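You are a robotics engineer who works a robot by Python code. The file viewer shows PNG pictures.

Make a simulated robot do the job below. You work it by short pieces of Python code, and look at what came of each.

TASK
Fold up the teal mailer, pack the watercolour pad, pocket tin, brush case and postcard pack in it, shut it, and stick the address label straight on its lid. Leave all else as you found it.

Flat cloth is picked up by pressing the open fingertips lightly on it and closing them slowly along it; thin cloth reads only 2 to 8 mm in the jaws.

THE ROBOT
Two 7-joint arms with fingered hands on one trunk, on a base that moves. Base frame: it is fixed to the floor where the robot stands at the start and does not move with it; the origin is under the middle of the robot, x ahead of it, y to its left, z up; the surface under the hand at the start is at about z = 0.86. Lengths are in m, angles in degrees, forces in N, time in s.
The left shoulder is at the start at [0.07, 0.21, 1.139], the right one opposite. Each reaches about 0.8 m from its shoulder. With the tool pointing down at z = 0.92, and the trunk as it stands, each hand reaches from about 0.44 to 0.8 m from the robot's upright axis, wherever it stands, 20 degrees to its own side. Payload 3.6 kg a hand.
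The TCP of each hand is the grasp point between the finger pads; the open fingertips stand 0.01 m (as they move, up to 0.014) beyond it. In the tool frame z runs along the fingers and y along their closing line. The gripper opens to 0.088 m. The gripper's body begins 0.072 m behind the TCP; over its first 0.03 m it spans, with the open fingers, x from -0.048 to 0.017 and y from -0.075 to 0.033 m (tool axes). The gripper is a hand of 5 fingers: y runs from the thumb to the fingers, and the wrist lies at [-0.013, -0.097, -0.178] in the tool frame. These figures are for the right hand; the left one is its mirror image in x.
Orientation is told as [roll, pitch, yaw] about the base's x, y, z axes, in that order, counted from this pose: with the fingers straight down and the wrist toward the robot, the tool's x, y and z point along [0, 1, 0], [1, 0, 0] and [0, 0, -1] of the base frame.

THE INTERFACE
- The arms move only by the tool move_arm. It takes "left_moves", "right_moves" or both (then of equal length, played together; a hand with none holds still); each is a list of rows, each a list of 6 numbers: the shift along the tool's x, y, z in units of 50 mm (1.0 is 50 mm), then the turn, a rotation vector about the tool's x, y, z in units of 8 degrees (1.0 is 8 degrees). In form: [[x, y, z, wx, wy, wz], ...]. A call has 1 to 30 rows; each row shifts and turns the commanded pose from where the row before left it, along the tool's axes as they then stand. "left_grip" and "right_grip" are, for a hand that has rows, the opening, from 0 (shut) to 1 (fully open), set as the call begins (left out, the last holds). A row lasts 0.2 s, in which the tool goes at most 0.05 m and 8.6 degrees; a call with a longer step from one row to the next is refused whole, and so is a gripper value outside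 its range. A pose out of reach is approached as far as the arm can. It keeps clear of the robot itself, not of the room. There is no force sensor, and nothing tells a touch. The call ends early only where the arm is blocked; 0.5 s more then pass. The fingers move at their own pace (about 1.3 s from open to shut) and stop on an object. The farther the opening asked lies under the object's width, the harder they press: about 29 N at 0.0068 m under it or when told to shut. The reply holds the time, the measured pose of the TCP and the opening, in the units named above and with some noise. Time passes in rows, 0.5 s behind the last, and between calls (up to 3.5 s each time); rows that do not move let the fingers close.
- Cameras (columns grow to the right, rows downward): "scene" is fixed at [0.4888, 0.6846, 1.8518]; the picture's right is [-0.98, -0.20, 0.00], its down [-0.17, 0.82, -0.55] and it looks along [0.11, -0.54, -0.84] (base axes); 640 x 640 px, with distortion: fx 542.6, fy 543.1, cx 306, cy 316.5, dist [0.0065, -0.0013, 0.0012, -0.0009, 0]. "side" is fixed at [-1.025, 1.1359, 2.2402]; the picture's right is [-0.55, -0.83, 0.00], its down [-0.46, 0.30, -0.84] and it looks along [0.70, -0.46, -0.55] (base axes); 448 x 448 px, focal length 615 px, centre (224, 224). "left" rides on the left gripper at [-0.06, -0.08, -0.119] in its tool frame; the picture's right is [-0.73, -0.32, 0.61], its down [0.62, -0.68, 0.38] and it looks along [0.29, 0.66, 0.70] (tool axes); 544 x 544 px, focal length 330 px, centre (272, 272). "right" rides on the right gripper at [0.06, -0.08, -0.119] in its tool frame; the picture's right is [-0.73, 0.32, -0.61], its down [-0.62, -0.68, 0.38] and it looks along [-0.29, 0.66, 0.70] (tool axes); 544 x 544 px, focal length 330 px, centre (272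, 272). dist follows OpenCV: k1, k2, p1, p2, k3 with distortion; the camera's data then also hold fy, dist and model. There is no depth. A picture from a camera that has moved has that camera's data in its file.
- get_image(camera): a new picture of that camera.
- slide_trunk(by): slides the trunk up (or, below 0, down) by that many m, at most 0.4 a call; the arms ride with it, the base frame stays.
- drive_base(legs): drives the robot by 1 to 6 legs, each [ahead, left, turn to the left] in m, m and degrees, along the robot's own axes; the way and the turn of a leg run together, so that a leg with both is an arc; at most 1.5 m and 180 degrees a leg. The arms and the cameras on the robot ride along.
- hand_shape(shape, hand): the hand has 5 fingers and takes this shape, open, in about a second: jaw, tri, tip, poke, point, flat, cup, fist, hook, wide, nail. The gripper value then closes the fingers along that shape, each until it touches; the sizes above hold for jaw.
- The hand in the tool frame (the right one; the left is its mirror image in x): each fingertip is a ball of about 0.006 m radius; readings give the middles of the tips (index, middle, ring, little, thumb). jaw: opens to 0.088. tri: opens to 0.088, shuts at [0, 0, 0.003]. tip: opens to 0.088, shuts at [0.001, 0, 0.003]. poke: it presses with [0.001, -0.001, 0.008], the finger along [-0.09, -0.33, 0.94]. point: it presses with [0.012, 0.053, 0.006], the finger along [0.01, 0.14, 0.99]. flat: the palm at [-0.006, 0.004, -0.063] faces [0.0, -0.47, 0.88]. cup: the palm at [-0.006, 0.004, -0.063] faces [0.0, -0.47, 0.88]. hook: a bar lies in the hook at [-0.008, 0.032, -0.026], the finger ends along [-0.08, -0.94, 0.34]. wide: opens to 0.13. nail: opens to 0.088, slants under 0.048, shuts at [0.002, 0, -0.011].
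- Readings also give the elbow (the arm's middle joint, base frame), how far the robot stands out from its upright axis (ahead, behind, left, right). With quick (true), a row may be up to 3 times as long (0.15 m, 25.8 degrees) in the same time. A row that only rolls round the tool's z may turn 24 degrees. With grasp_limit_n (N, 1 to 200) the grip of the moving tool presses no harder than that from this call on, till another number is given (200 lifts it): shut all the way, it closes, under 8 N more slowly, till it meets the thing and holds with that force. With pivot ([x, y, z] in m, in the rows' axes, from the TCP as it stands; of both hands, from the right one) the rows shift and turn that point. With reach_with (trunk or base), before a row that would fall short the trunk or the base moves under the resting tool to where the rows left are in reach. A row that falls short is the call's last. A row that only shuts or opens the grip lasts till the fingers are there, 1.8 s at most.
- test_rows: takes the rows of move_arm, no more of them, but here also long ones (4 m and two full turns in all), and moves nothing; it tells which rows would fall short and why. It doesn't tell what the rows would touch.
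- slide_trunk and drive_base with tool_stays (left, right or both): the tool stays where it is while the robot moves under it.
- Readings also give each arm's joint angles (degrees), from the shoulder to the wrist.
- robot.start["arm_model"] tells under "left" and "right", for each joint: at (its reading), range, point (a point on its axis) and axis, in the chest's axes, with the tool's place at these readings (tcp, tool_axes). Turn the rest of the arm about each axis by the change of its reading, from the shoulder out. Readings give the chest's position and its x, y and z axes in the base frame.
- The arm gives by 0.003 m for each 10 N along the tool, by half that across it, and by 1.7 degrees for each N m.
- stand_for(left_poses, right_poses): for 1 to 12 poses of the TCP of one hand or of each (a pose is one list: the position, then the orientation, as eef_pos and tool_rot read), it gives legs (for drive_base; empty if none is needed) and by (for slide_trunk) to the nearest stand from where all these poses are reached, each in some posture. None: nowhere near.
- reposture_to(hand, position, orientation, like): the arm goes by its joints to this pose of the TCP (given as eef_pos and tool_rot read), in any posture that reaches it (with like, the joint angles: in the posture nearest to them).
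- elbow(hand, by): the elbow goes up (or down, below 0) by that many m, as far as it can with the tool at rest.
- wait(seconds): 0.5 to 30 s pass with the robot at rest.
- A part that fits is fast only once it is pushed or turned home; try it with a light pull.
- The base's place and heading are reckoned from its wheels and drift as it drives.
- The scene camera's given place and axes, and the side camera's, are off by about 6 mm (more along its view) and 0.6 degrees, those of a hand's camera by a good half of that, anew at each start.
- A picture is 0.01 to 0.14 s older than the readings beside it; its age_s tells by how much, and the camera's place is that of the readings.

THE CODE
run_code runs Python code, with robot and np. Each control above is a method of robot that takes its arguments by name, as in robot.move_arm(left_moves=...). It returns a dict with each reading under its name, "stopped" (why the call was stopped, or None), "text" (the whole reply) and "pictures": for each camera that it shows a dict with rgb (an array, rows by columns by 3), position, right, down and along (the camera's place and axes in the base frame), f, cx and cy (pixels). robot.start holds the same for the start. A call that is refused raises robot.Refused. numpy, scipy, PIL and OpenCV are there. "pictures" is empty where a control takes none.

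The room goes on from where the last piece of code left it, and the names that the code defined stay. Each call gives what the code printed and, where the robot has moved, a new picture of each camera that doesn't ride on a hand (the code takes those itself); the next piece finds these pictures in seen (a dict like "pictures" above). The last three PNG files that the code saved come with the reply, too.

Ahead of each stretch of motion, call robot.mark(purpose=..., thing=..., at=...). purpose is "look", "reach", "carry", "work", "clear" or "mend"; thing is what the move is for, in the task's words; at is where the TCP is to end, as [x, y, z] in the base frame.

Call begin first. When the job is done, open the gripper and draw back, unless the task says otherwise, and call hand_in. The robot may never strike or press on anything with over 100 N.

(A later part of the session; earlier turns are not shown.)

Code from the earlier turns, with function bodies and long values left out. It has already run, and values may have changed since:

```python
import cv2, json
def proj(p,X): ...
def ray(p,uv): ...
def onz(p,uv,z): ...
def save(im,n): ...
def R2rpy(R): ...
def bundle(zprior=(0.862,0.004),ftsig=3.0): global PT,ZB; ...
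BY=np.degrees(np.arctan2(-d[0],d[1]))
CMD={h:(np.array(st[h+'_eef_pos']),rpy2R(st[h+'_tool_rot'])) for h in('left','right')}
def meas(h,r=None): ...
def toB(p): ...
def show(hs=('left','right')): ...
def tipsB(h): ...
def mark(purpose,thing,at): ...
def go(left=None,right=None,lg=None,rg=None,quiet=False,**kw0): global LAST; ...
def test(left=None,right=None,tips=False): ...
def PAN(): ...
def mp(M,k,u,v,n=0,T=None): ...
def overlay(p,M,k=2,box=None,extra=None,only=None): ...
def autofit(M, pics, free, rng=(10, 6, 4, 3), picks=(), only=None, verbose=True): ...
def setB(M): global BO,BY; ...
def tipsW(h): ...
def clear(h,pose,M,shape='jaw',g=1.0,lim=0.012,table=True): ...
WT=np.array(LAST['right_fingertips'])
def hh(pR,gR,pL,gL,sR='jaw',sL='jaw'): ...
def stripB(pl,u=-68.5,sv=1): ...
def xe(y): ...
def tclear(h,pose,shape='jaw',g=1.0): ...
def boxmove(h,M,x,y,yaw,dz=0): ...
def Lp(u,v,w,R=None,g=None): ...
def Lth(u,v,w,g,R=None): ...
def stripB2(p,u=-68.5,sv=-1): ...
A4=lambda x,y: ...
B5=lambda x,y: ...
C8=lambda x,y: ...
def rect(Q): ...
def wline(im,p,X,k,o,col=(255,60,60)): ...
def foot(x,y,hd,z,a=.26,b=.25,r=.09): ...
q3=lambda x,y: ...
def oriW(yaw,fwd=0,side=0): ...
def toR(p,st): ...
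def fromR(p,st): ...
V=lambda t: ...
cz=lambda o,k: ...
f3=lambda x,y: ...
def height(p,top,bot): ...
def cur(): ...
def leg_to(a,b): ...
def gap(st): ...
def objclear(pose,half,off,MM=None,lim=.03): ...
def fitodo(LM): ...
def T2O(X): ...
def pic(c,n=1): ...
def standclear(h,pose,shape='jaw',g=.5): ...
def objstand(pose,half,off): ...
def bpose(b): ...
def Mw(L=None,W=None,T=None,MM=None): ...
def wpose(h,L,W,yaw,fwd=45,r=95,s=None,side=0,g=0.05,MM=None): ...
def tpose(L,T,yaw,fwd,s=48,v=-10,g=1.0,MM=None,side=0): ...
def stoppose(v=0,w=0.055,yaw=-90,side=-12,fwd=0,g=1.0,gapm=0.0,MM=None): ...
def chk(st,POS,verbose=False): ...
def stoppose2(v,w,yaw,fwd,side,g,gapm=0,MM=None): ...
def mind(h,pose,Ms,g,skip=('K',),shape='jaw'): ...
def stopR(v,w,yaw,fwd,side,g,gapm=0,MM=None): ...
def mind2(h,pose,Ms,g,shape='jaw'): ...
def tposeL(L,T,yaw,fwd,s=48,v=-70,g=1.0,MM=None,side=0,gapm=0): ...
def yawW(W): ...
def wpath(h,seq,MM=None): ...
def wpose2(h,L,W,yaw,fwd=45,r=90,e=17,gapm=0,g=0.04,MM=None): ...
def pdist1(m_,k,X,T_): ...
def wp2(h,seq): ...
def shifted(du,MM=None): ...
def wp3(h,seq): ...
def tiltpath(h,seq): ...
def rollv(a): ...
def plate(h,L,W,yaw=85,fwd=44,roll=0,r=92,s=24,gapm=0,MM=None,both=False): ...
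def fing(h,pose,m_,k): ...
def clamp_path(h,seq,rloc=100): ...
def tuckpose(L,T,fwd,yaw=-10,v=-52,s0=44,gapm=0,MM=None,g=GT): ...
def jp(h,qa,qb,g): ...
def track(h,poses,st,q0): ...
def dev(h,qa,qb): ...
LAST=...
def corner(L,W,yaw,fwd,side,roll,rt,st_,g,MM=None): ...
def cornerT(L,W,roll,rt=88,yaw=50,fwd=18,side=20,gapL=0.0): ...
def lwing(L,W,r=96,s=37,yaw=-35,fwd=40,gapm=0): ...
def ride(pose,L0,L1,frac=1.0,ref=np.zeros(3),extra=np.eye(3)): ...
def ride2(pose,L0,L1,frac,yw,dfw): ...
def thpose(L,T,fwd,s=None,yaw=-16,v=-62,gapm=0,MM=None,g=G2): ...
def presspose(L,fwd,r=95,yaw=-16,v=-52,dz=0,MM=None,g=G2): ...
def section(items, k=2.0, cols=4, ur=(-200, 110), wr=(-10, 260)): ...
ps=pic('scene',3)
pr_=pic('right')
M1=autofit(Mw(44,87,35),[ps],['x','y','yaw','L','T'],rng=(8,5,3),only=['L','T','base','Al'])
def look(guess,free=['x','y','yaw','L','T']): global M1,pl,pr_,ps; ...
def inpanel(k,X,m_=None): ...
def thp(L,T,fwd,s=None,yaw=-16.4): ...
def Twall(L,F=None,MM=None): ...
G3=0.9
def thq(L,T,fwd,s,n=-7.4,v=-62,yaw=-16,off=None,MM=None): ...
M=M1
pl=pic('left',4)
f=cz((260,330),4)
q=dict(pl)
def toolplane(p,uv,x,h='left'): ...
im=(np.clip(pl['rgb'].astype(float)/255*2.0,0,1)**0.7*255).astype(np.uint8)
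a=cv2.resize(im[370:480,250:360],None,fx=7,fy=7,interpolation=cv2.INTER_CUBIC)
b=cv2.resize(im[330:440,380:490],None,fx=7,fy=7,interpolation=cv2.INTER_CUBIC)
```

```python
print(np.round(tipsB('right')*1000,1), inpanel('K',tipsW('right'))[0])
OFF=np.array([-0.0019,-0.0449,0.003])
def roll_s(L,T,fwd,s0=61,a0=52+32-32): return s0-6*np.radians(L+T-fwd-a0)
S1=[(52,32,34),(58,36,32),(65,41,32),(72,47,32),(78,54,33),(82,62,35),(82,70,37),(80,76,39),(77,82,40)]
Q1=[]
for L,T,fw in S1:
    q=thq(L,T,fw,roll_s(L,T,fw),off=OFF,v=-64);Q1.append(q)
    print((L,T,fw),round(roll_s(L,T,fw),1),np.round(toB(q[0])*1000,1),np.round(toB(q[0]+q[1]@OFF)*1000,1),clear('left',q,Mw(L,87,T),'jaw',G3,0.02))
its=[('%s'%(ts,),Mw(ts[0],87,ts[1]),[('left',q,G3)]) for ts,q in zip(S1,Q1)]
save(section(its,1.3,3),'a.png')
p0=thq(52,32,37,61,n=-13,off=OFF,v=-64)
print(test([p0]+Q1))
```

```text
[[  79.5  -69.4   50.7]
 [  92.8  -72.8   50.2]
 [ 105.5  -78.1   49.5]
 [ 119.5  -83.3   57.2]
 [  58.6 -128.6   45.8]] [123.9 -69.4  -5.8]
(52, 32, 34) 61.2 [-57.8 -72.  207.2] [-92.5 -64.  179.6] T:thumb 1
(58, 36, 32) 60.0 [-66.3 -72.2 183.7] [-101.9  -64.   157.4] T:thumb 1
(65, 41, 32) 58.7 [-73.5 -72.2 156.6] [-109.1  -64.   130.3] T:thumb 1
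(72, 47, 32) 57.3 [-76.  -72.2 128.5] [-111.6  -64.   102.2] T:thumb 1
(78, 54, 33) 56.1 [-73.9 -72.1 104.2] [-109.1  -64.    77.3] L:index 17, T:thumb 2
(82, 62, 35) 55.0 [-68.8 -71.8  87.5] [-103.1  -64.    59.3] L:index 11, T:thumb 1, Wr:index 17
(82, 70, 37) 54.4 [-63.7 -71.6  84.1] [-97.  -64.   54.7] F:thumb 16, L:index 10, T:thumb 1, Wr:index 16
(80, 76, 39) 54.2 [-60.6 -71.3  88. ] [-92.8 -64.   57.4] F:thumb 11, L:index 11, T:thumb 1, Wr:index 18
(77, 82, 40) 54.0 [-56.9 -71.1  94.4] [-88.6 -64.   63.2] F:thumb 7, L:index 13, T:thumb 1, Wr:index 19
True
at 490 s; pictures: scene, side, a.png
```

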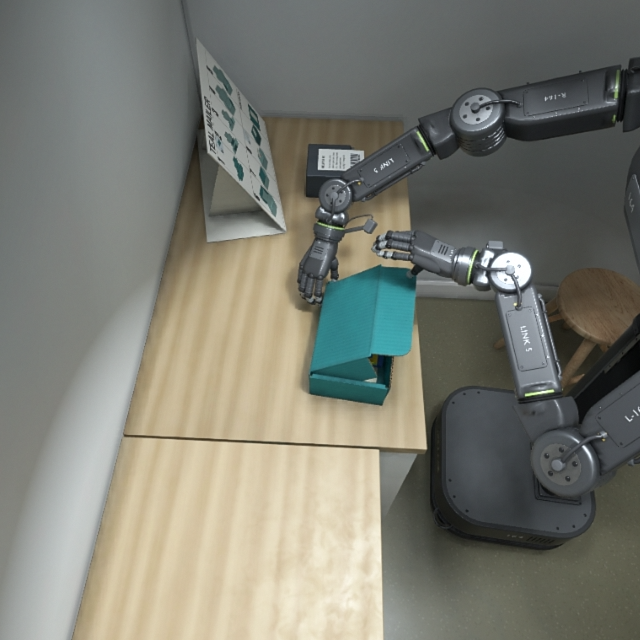

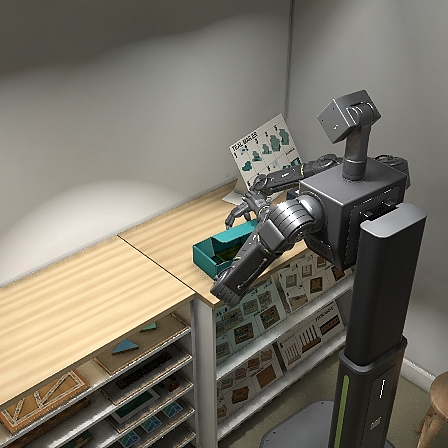

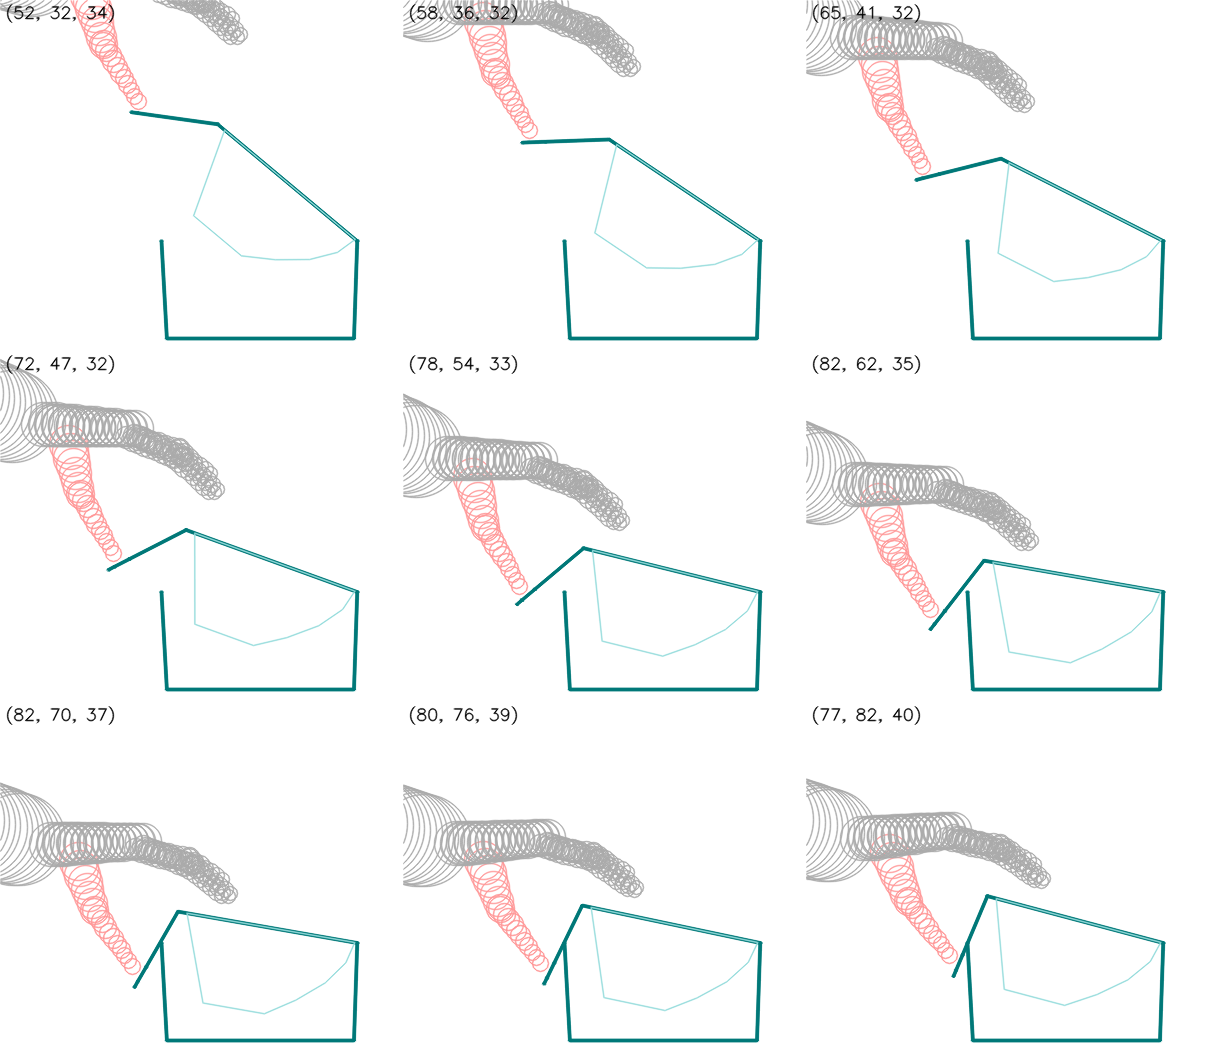

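```python
mark('work','mailer tuck flap',Q1[6][0])
go([p0]+Q1[:7],None)
def look(guess,free=['x','y','yaw','L','T'],G=None):
    global ps,pl,pr_,M1
    ps=pic('scene',3);pl=pic('left');pr_=pic('right')
    M1=autofit(guess,[ps],free,rng=(5,4,3),only=['L','T','base','Al'])
    save(overlay(ps,M1,5,(290,230,450,420)),'a.png')
    save(cv2.resize(np.hstack([overlay(pl,M1,1,only=['L','T','F']),overlay(pr_,M1,1,only=['L','T','F','K'])]),None,fx=1.5,fy=1.5),'b.png')
    print('thumb in T',inpanel('T',tipsW('left')[4],M1)-[287,0,0],'tool',np.round(np.array(LAST['left_fingertips'][4])*1000,1),'B',np.round(tipsB('left')[4]*1000,1))
look(Mw(83,87,66))
```

```text
left B [-65.5 -71.5  84.2] err mm [-1.8  0.   0.1] deg [0.1 0.6 0.2] w 0.0766 q [14, 25, -63, 107, -43, -48, 73]
t 492.2 chest [-0.0117, 0.0105, 1.3329] stopped None
{'x': np.float64(0.5189), 'y': np.float64(0.1085), 'yaw': np.float64(2.4), 'L': np.float64(83.1), 'T': np.float64(60.2)} n {'base': 20, 'L': 33, 'T': 25, 'Al': 38} med 0.25
thumb in T [ 57.4 -60.4  -6. ] tool [  0.1 -48.1   1.8] B [-101.7  -61.1   54.2]
at 493 s; pictures: scene, side, a.png, b.png
```

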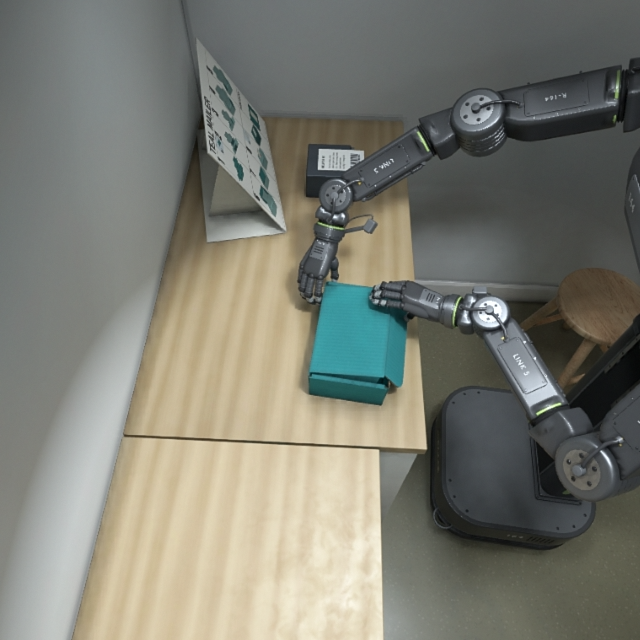

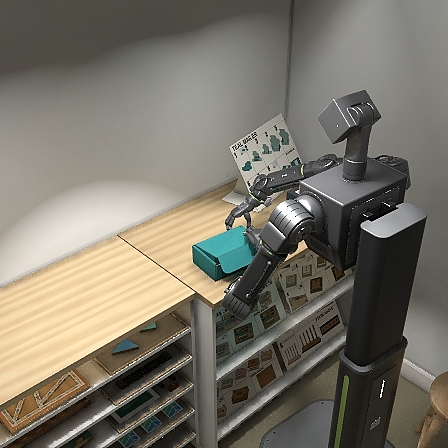

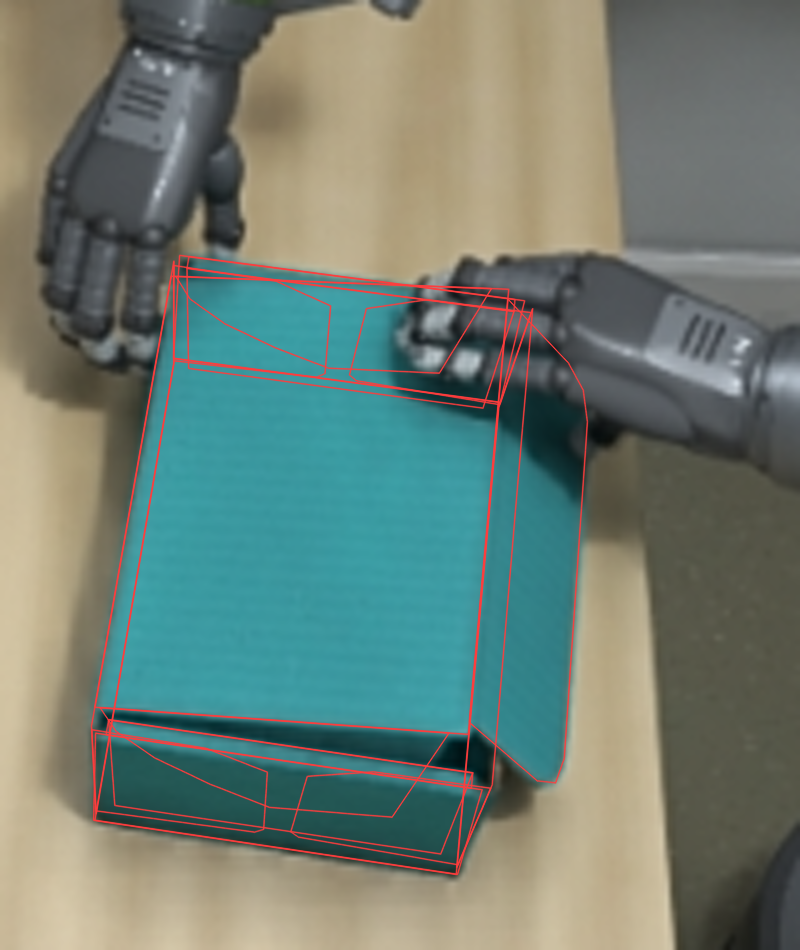

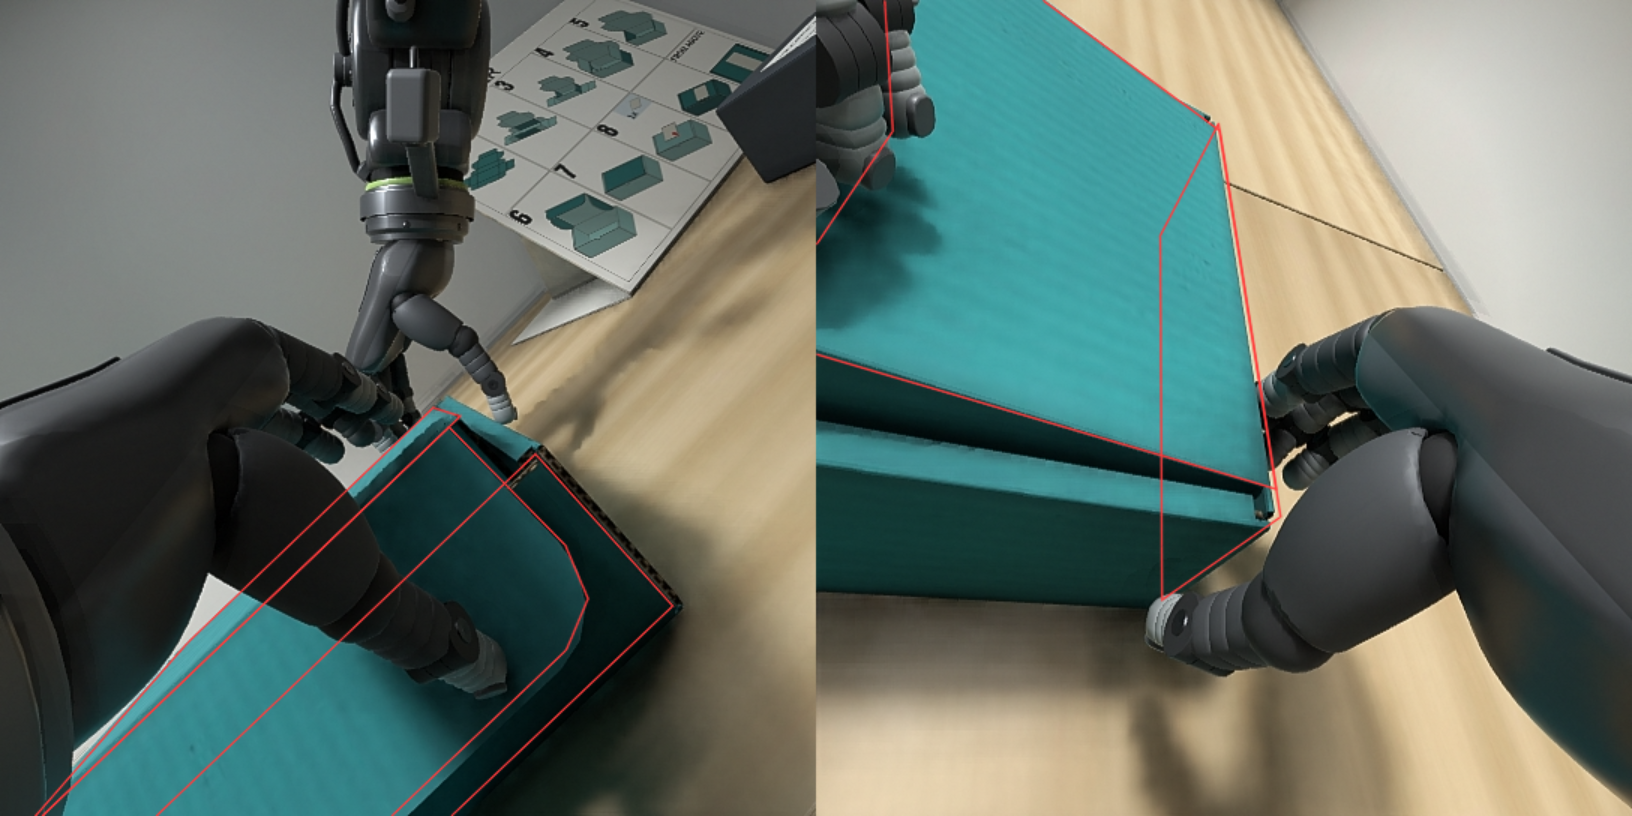

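```python
M=M1;setB(M)
def replan(S,extra,quiet=False):
    tipnow=np.array(tipsW('left')[4]);c=CMD['left'];off=c[1].T@(tipnow-c[0]);s0,v0,n0=inpanel('T',tipnow)-[287,0,0]
    fw0=-R2rpy(c[1])[1];yw=R2rpy(c[1])[2]-BY;a0=M['L']+M['T']-fw0;Q=[]
    for (L,T,fw),e in zip(S,extra):
        s=s0-6*np.radians(L+T-fw-a0);q=thq(L,T,fw,s,n=n0+e,v=v0,yaw=yw,off=off);Q.append(q)
        if not quiet: print((L,round(T),fw),round(s,1),np.round(toB(q[0])*1000,1),'tip',np.round(toB(q[0]+q[1]@off)*1000,1),clear('left',q,Mw(L,87,T),'jaw',G3,0.012))
    return Q
print(np.round(toB(CMD['left'][0])*1000,1));replan([(M['L'],M['T'],37)],[0])
S2=[(L,Twall(L,88.5)[0],fw) for L,fw in [(82.5,39),(80.5,42),(78,45),(75.5,46)]]
Q2=replan(S2,[1,2,3,3.5])
if test(Q2):
    mark('work','mailer tuck flap',Q2[-1][0]);go(Q2,None);look(Mw(77,87,80))
```

```text
[-66.5 -71.2  84.1]
(np.float64(83.13642861062569), 60, 37) 57.4 [-66.5 -71.2  84.1] tip [-104.3  -60.4   54.2] L:index 11, T:thumb -3
(82.5, 70, 39) 56.7 [-59.  -70.9  81.3] tip [-95.8 -60.4  50.1] F:thumb 10, L:index 10, T:thumb -5
(80.5, 75, 42) 56.7 [-56.3 -70.4  86. ] tip [-91.5 -60.4  52.8] F:thumb 6, T:thumb -6
(78, 80, 45) 56.7 [-53.8 -69.9  92.2] tip [-87.3 -60.4  57.2] F:thumb 1, T:thumb -7
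(75.5, 84, 46) 56.7 [-51.2 -69.7  98. ] tip [-84.1 -60.4  62.3] F:thumb -2, T:thumb -7
left B [-53.7 -69.   95.4] err mm [-2.5  0.7 -2.6] deg [0.2 0.9 0.1] w 0.0781 q [12, 24, -60, 103, -58, -42, 84]
t 494.2 chest [-0.0112, 0.0112, 1.3336] stopped None
{'x': np.float64(0.5223), 'y': np.float64(0.1089), 'yaw': np.float64(2.5), 'L': np.float64(78.7), 'T': np.float64(80.4)} n {'base': 21, 'L': 33, 'T': 25, 'Al': 39} med 0.24
thumb in T [ 52.6 -59.7  -6.8] tool [  0.1 -48.1   1.8] B [-85.  -59.7  60.1]
at 495 s; pictures: scene, side, a.png, b.png
```

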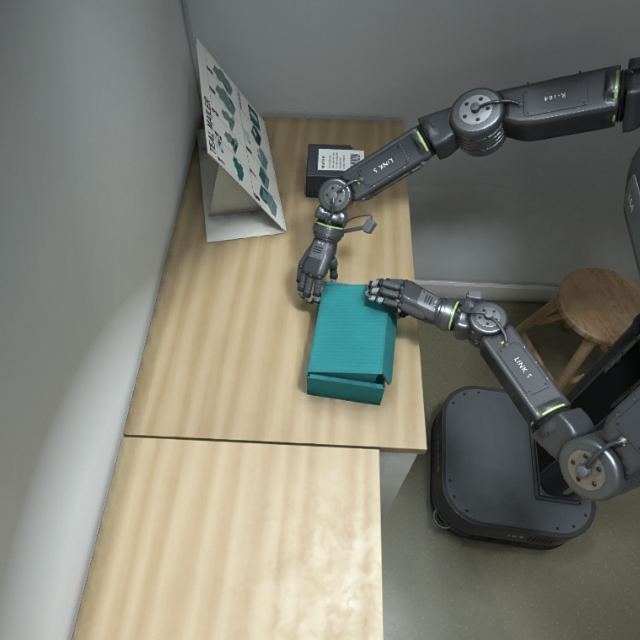

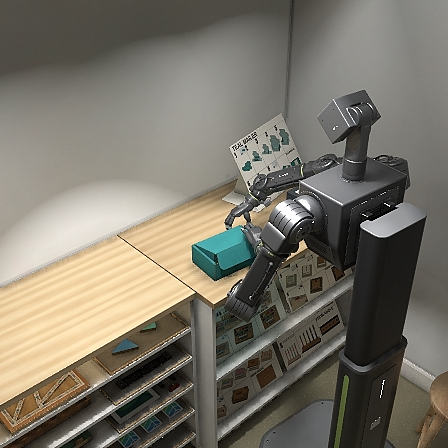

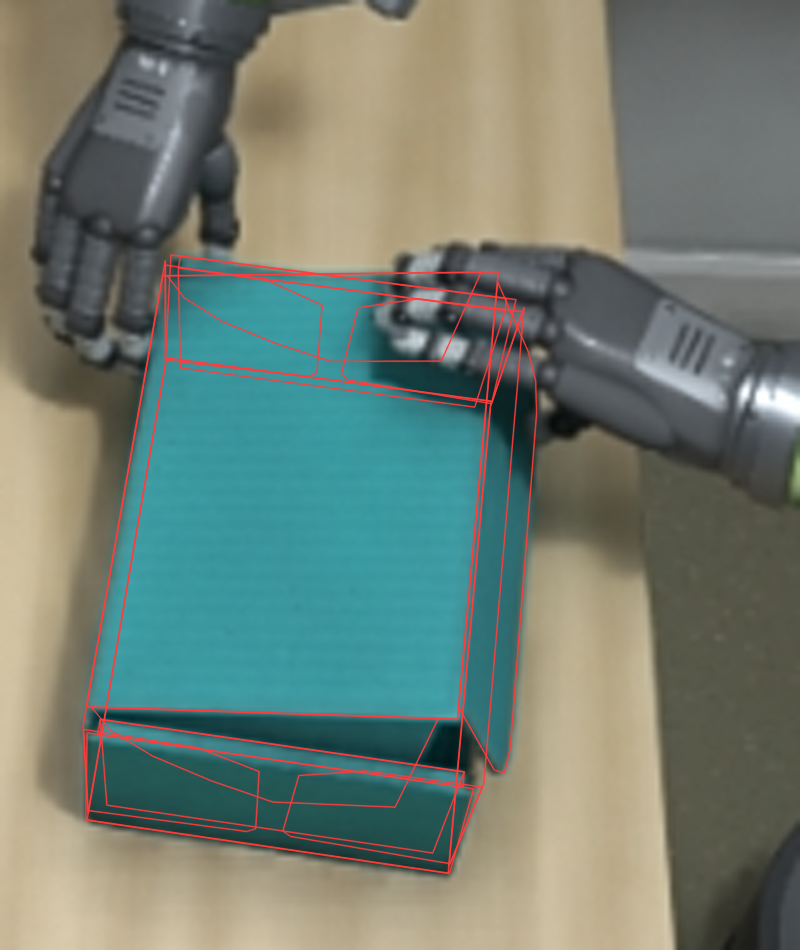

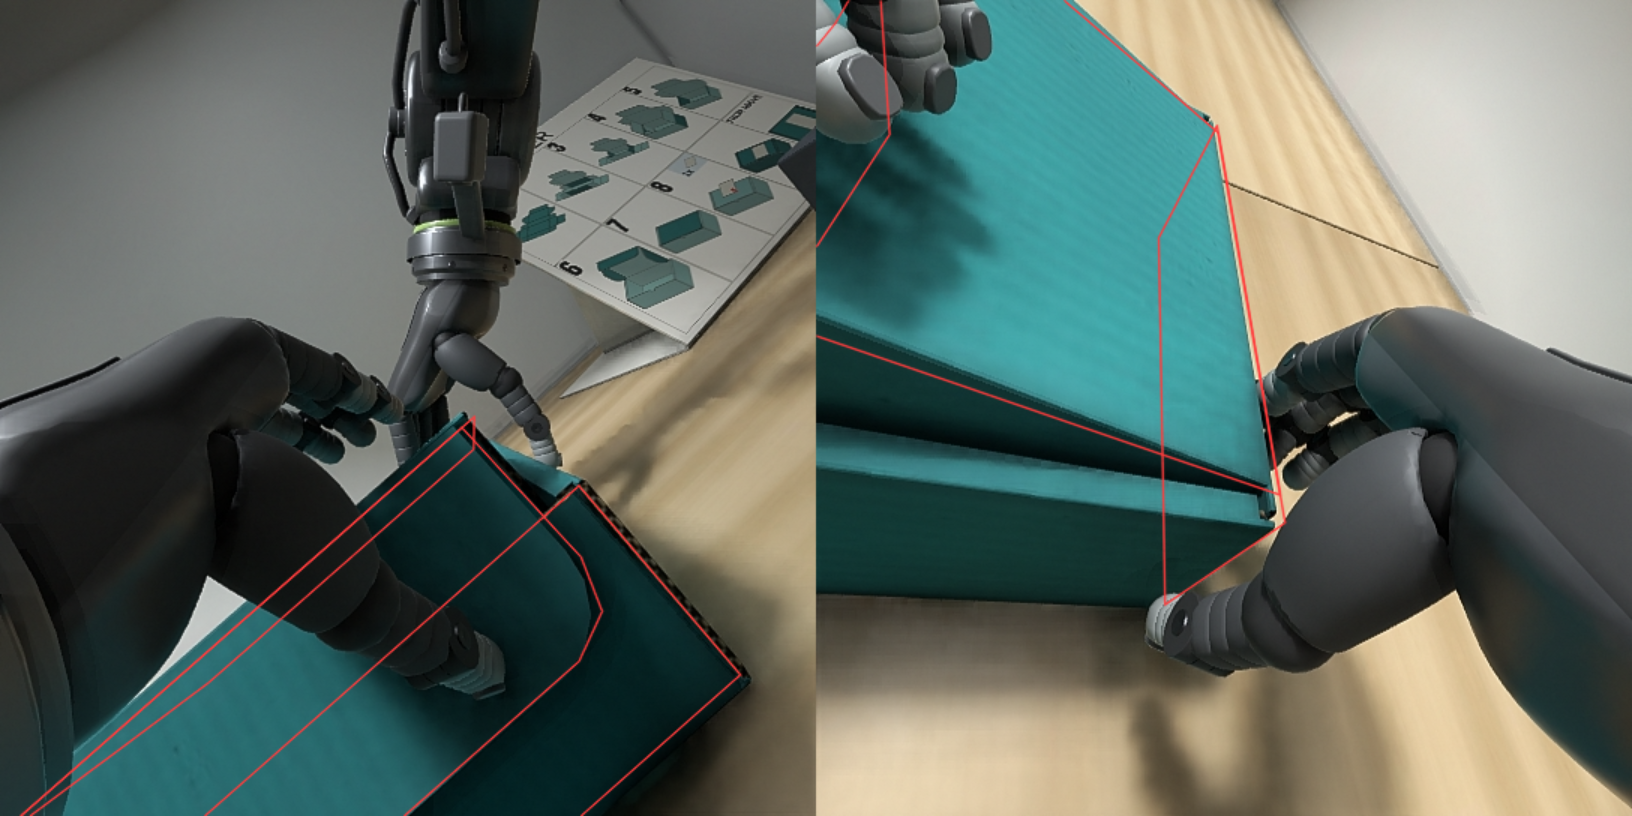

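```python
M=M1;M['F']=89.7;setB(M);show(['right'])
S3=[(L,Twall(L)[0],fw) for L,fw in [(76.5,46),(74,46),(71.5,46)]]
Q3=replan(S3,[0,0,0])
if test(Q3):
    mark('work','mailer tuck flap',Q3[-1][0]);go(Q3,None);look(Mw(72.5,87,88))
```

```text
right B [ 68.4 -99.9  51.9] err mm [0.2 0.9 2. ] deg [-0.3  0.1 -0.6] w 0.0536 q [70, 11, -110, 33, -29, 45, 110]
t 494.2 chest [-0.0112, 0.0112, 1.3336] stopped None
(76.5, 84, 46) 52.4 [-52.  -69.8 102.7] tip [-85.8 -59.7  64.8] F:thumb 2, T:thumb -3
(74, 87, 46) 52.4 [-49.7 -69.8 108.4] tip [-83.5 -59.7  70.5] F:thumb -0, T:thumb -3
(71.5, 90, 46) 52.4 [-47.6 -69.8 114.1] tip [-81.4 -59.7  76.2] F:thumb 0, T:thumb -3
left B [-52.  -70.1 112.8] err mm [-4.4 -0.3 -1.3] deg [ 0.2  0.9 -0. ] w 0.0787 q [14, 24, -61, 105, -54, -44, 81]
t 495.8 chest [-0.0112, 0.0112, 1.3336] stopped None
{'x': np.float64(0.5218), 'y': np.float64(0.1083), 'yaw': np.float64(2.1), 'L': np.float64(71.7), 'T': np.float64(91.5)} n {'base': 22, 'L': 31, 'T': 22, 'Al': 40} med 0.24
thumb in T [ 49.1 -60.9  -7.8] tool [  0.6 -45.8   2.8] B [-80.9 -60.9  78.4]
at 496 s; pictures: scene, side, a.png, b.png
```

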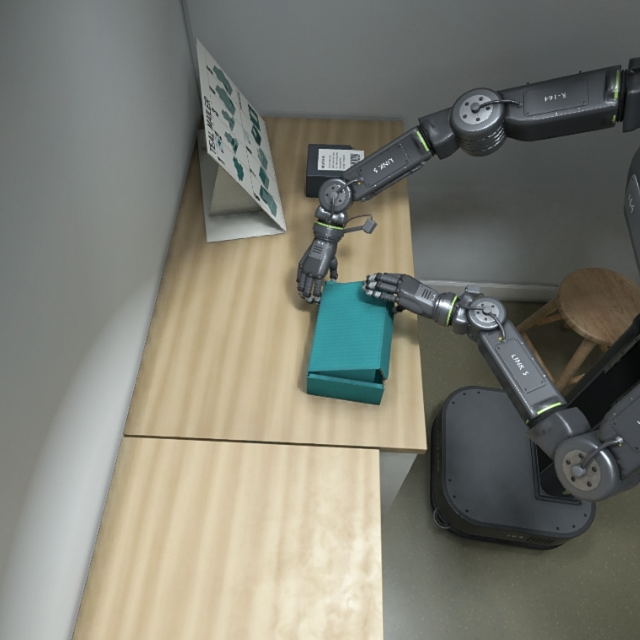

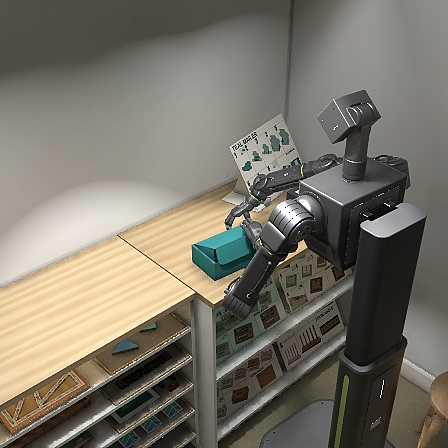

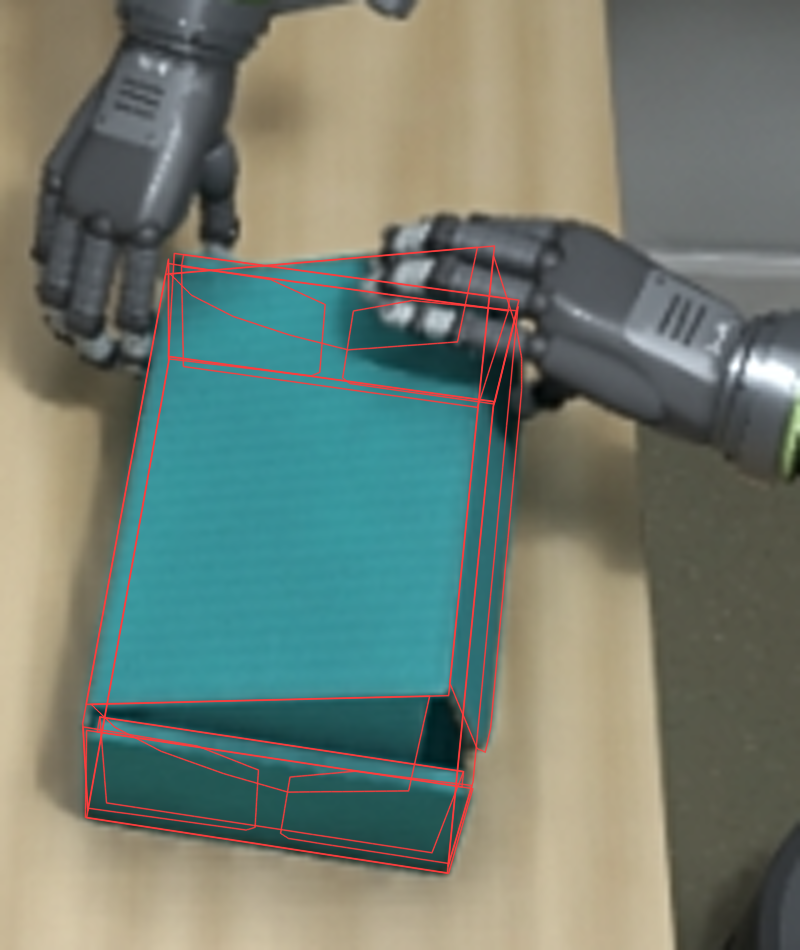

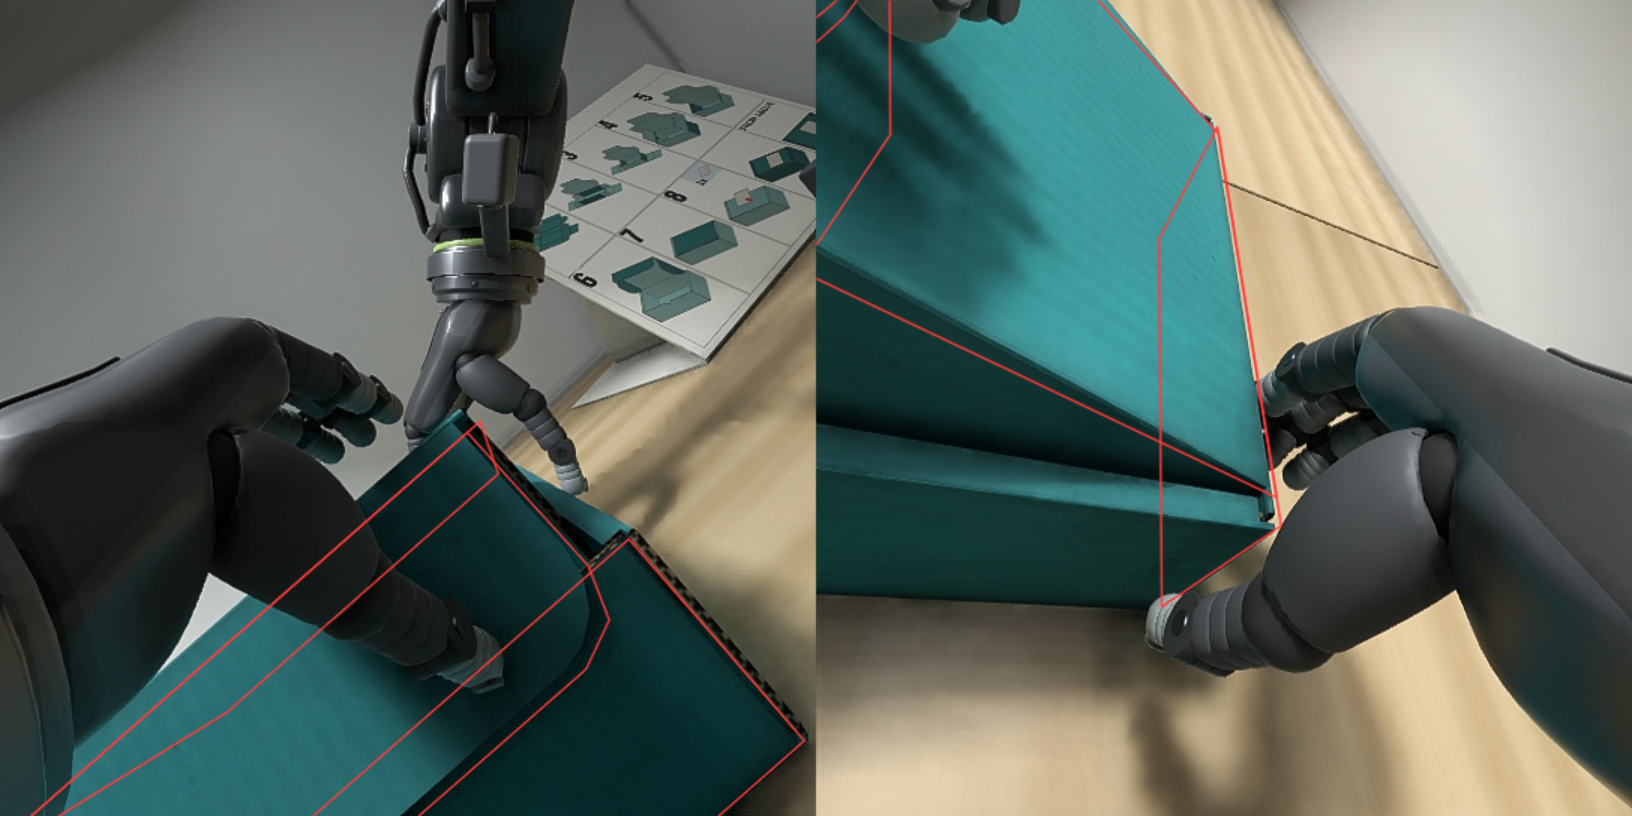

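```python
M=M1;setB(M)
S4=[(68.5,Twall(68.5)[0]+1,46),(65.5,Twall(65.5)[0]+1,46),(62.5,99,46),(60.5,102,46)]
Q4=replan(S4,[0,0,0,0])
for L,T,_ in S4: print(np.round(toB(mp(Mw(L,87,T),'T',354,0))*1000,1))
if test(Q4):
    mark('work','mailer tuck flap',Q4[-1][0]);go(Q4,None);look(Mw(60.5,87,105))
```

```text
(68.5, 94, 46) 49.2 [-44.4 -69.6 121.6] tip [-77.8 -60.9  85.9] F:thumb 7, T:thumb -2
(65.5, 96, 46) 49.2 [-41.7 -69.6 128.4] tip [-75.1 -60.9  92.7] T:thumb -2
(62.5, 99, 46) 49.3 [-38.6 -69.6 135. ] tip [-72.  -60.9  99.3] T:thumb -2
(60.5, 102, 46) 49.2 [-35.3 -69.6 138.9] tip [-68.7 -60.9 103.2] T:thumb -2
[-76.5   0.   66.6]
[-73.9   0.   73.4]
[-70.8  -0.   80. ]
[-67.3   0.   83.8]
left B [-36.  -70.6 136.8] err mm [-0.7 -1.  -2.1] deg [0.2 0.5 0. ] w 0.0775 q [17, 24, -60, 108, -48, -45, 76]
t 497.2 chest [-0.0107, 0.0113, 1.3336] stopped None
{'x': np.float64(0.5204), 'y': np.float64(0.108), 'yaw': np.float64(1.6), 'L': np.float64(58.3), 'T': np.float64(103.1)} n {'base': 26, 'L': 30, 'T': 22, 'Al': 39} med 0.24
thumb in T [ 50.  -62.9  -0.3] tool [  0.5 -41.9   3. ] B [-62.  -62.5 104.8]
at 497 s; pictures: scene, side, a.png, b.png
```

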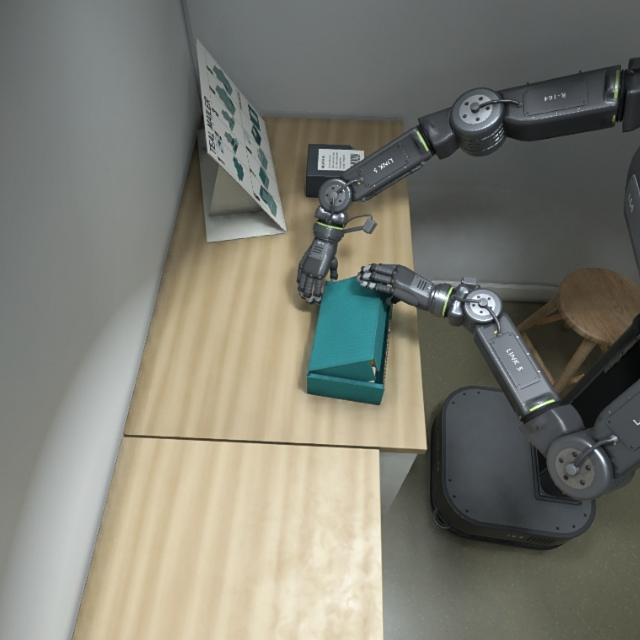

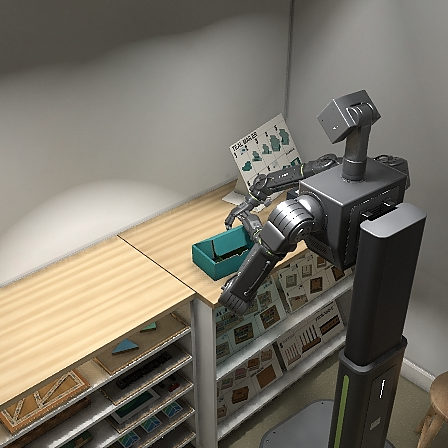

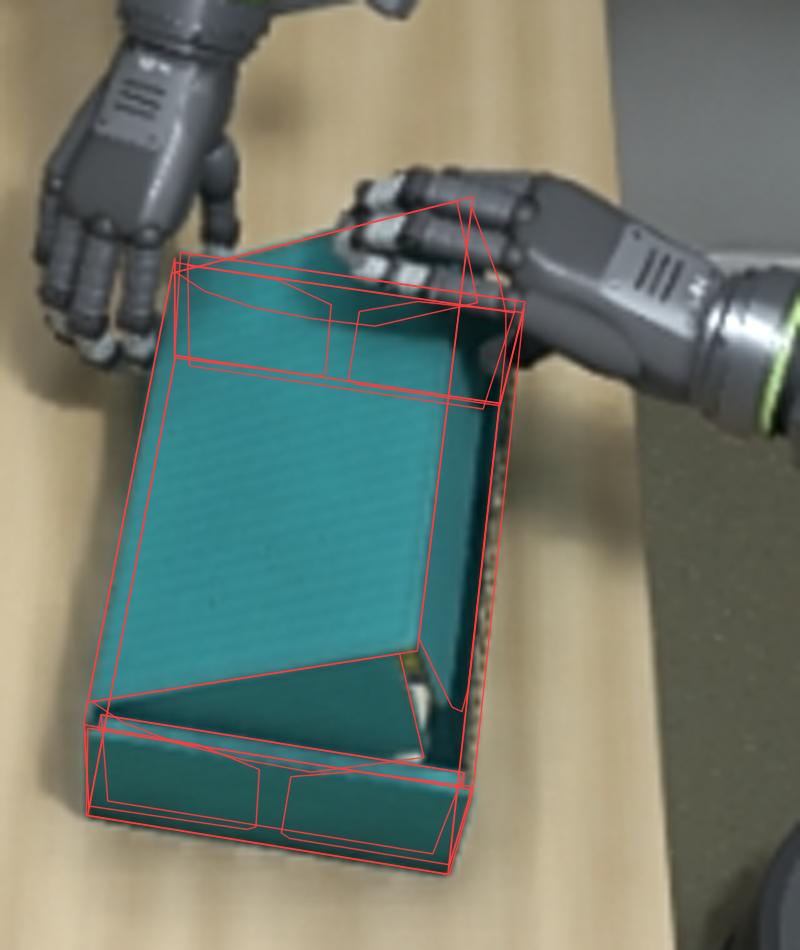

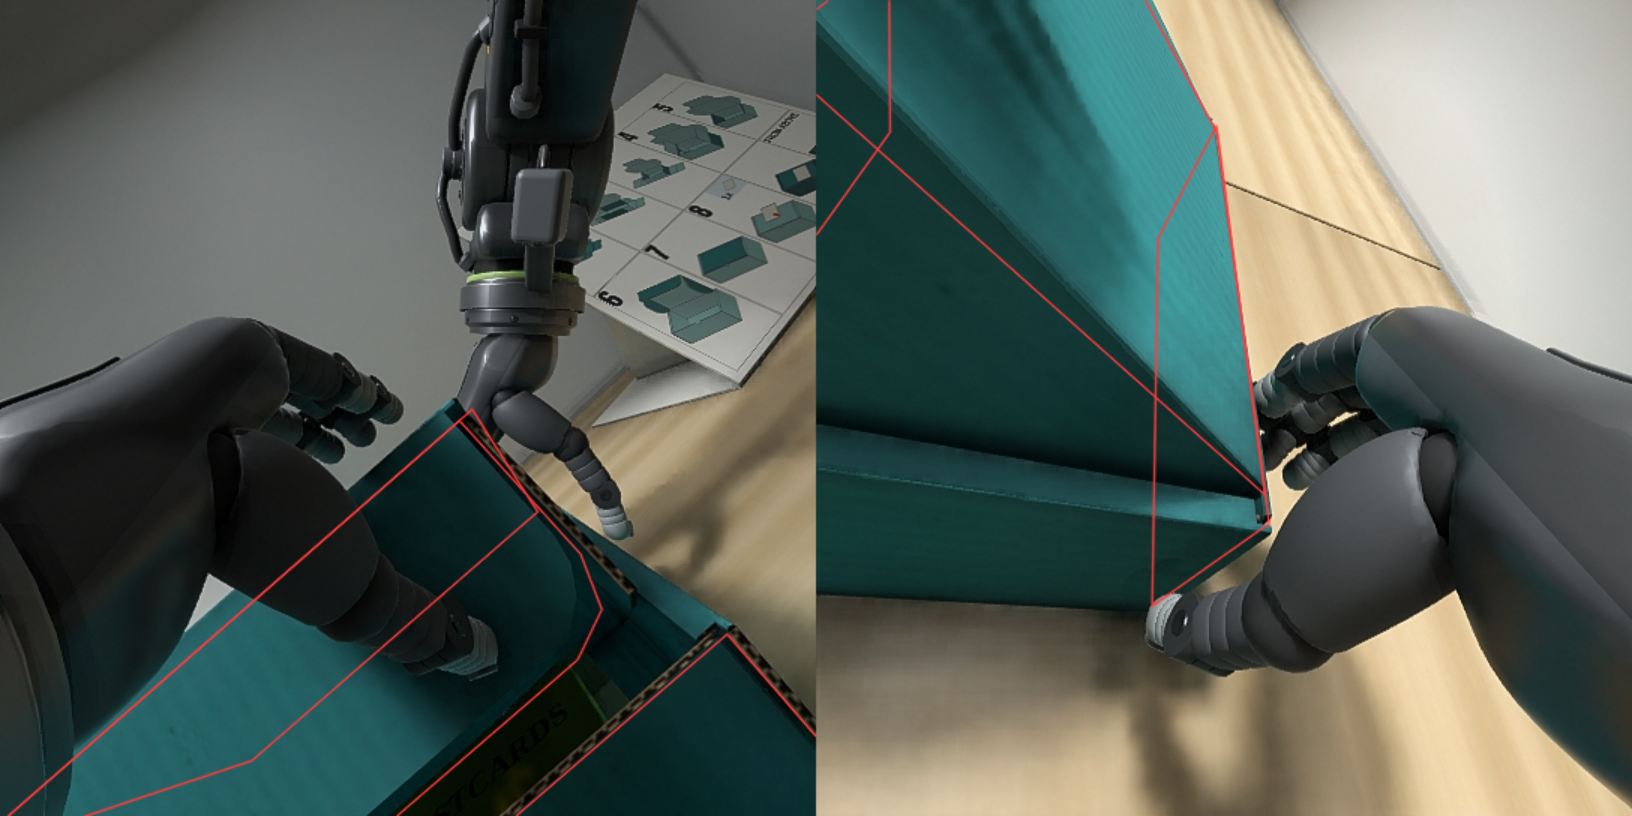

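```python
M=dict(M1);M['F']=87.5
M=autofit(Mw(58.5,87,109),[ps],['x','y','yaw','L','T','F'],rng=(2,1.5,1.5),only=['L','T','base','Al','F'])
save(overlay(ps,M,8,(340,270,410,410),only=['L','T','F']),'a.png');setB(M)
print(inpanel('T',tipsW('left')[4])-[287,0,0],np.round(toB(mp(M,'T',354,0))*1000,1),np.round(toB(mp(M,'F',-147,0))*1000,1))
S5=[(61,107,43),(64,105,39),(67,103,34),(69.5,101,29)]
Q5=replan(S5,[0,0,0,0])
for L,T,_ in S5: print(np.round(toB(mp(Mw(L,87,T),'T',354,0))*1000,1))
print(test(Q5))
```

```text
{'x': np.float64(0.5204), 'y': np.float64(0.1081), 'yaw': np.float64(1.6), 'L': np.float64(58.4), 'T': np.float64(113.3), 'F': np.float64(94.1)} n {'base': 46, 'F': 26, 'L': 28, 'T': 1, 'Al': 39} med 0.25
[ 49.  -62.9  -9.2] [-54.1  -0.   85.5] [-66.6  -0.   73.9]
(61, 107, 43) 49.1 [-37.9 -70.2 133.1] tip [-66.3 -62.9 100.5] T:thumb 5
(64, 105, 39) 48.5 [-38.5 -70.8 124.8] tip [-69.  -62.9  94.3] T:thumb 5
(67, 103, 34) 47.9 [-38.4 -71.5 115.6] tip [-71.4 -62.9  88. ] F:thumb 10, T:thumb 5
(69.5, 101, 29) 47.3 [-38.1 -72.2 107.3] tip [-73.3 -62.9  82.8] F:thumb 6, T:thumb 5
[-61.7   0.   80.9]
[-64.2   0.   74.3]
[-66.3   0.   67.5]
[-68.2  -0.   61.7]
True
at 497 s; pictures: scene, side, a.png
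```

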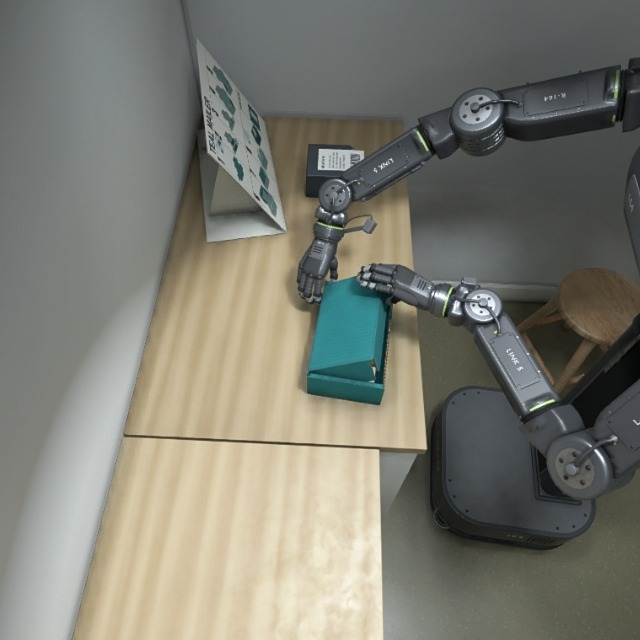

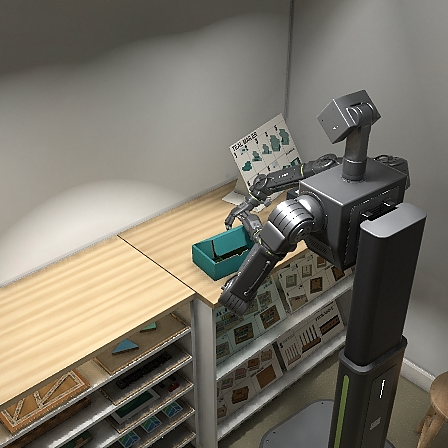

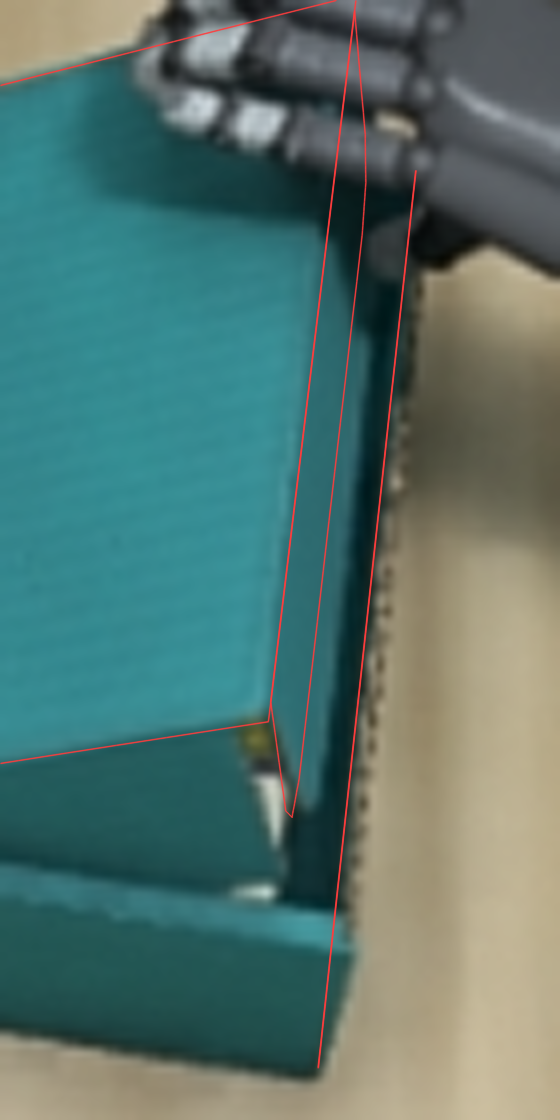

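```python
M['T']=109.5;M['F']=90.3
S5=[(61,109,45),(64,107.5,42),(66.5,105.5,37),(68.5,104,31)]
Q5=replan(S5,[0,0,0,0])
for L,T,_ in S5: print(np.round(toB(mp(Mw(L,87,T),'T',354,0))*1000,1))
if test(Q5):
    mark('work','mailer tuck flap',Q5[-1][0]);go(Q5,None);look(Mw(68,87,103),free=['x','y','yaw','L'])
    save(overlay(ps,M1,8,(330,270,420,410),only=['L','T','F']),'a.png')
```

```text
(61, 109, 45) 49.2 [-34.3 -69.9 132.7] tip [-61.6 -62.9  99.1] T:thumb 2
(64, 108, 42) 48.7 [-34.9 -70.4 124.8] tip [-63.9 -62.9  92.8] T:thumb 2
(66.5, 106, 37) 48.1 [-34.6 -71.1 117.1] tip [-66.2 -62.9  87.7] F:thumb 7, T:thumb 2
(68.5, 104, 31) 47.4 [-33.3 -71.9 109.6] tip [-67.7 -62.9  83.8] F:thumb 4, T:thumb 2
[-59.4  -0.   80.4]
[-61.3   0.   73.7]
[-63.5  -0.   68.1]
[-64.9   0.   63.6]
left B [-34.9 -71.7 108.1] err mm [-1.5  0.2 -1.5] deg [0.3 0.4 0.2] w 0.0813 q [24, 24, -63, 107, -25, -54, 64]
t 498.7 chest [-0.0107, 0.0113, 1.332] stopped None
{'x': np.float64(0.5193), 'y': np.float64(0.1081), 'yaw': np.float64(1.2), 'L': np.float64(64.5)} n {'base': 45, 'L': 30, 'T': 20, 'Al': 39} med 0.25
thumb in T [ 59.2 -61.9  -5.6] tool [  0.1 -45.9   2.7] B [-71.6 -61.3  82.5]
at 499 s; pictures: scene, side, b.png, a.png
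```

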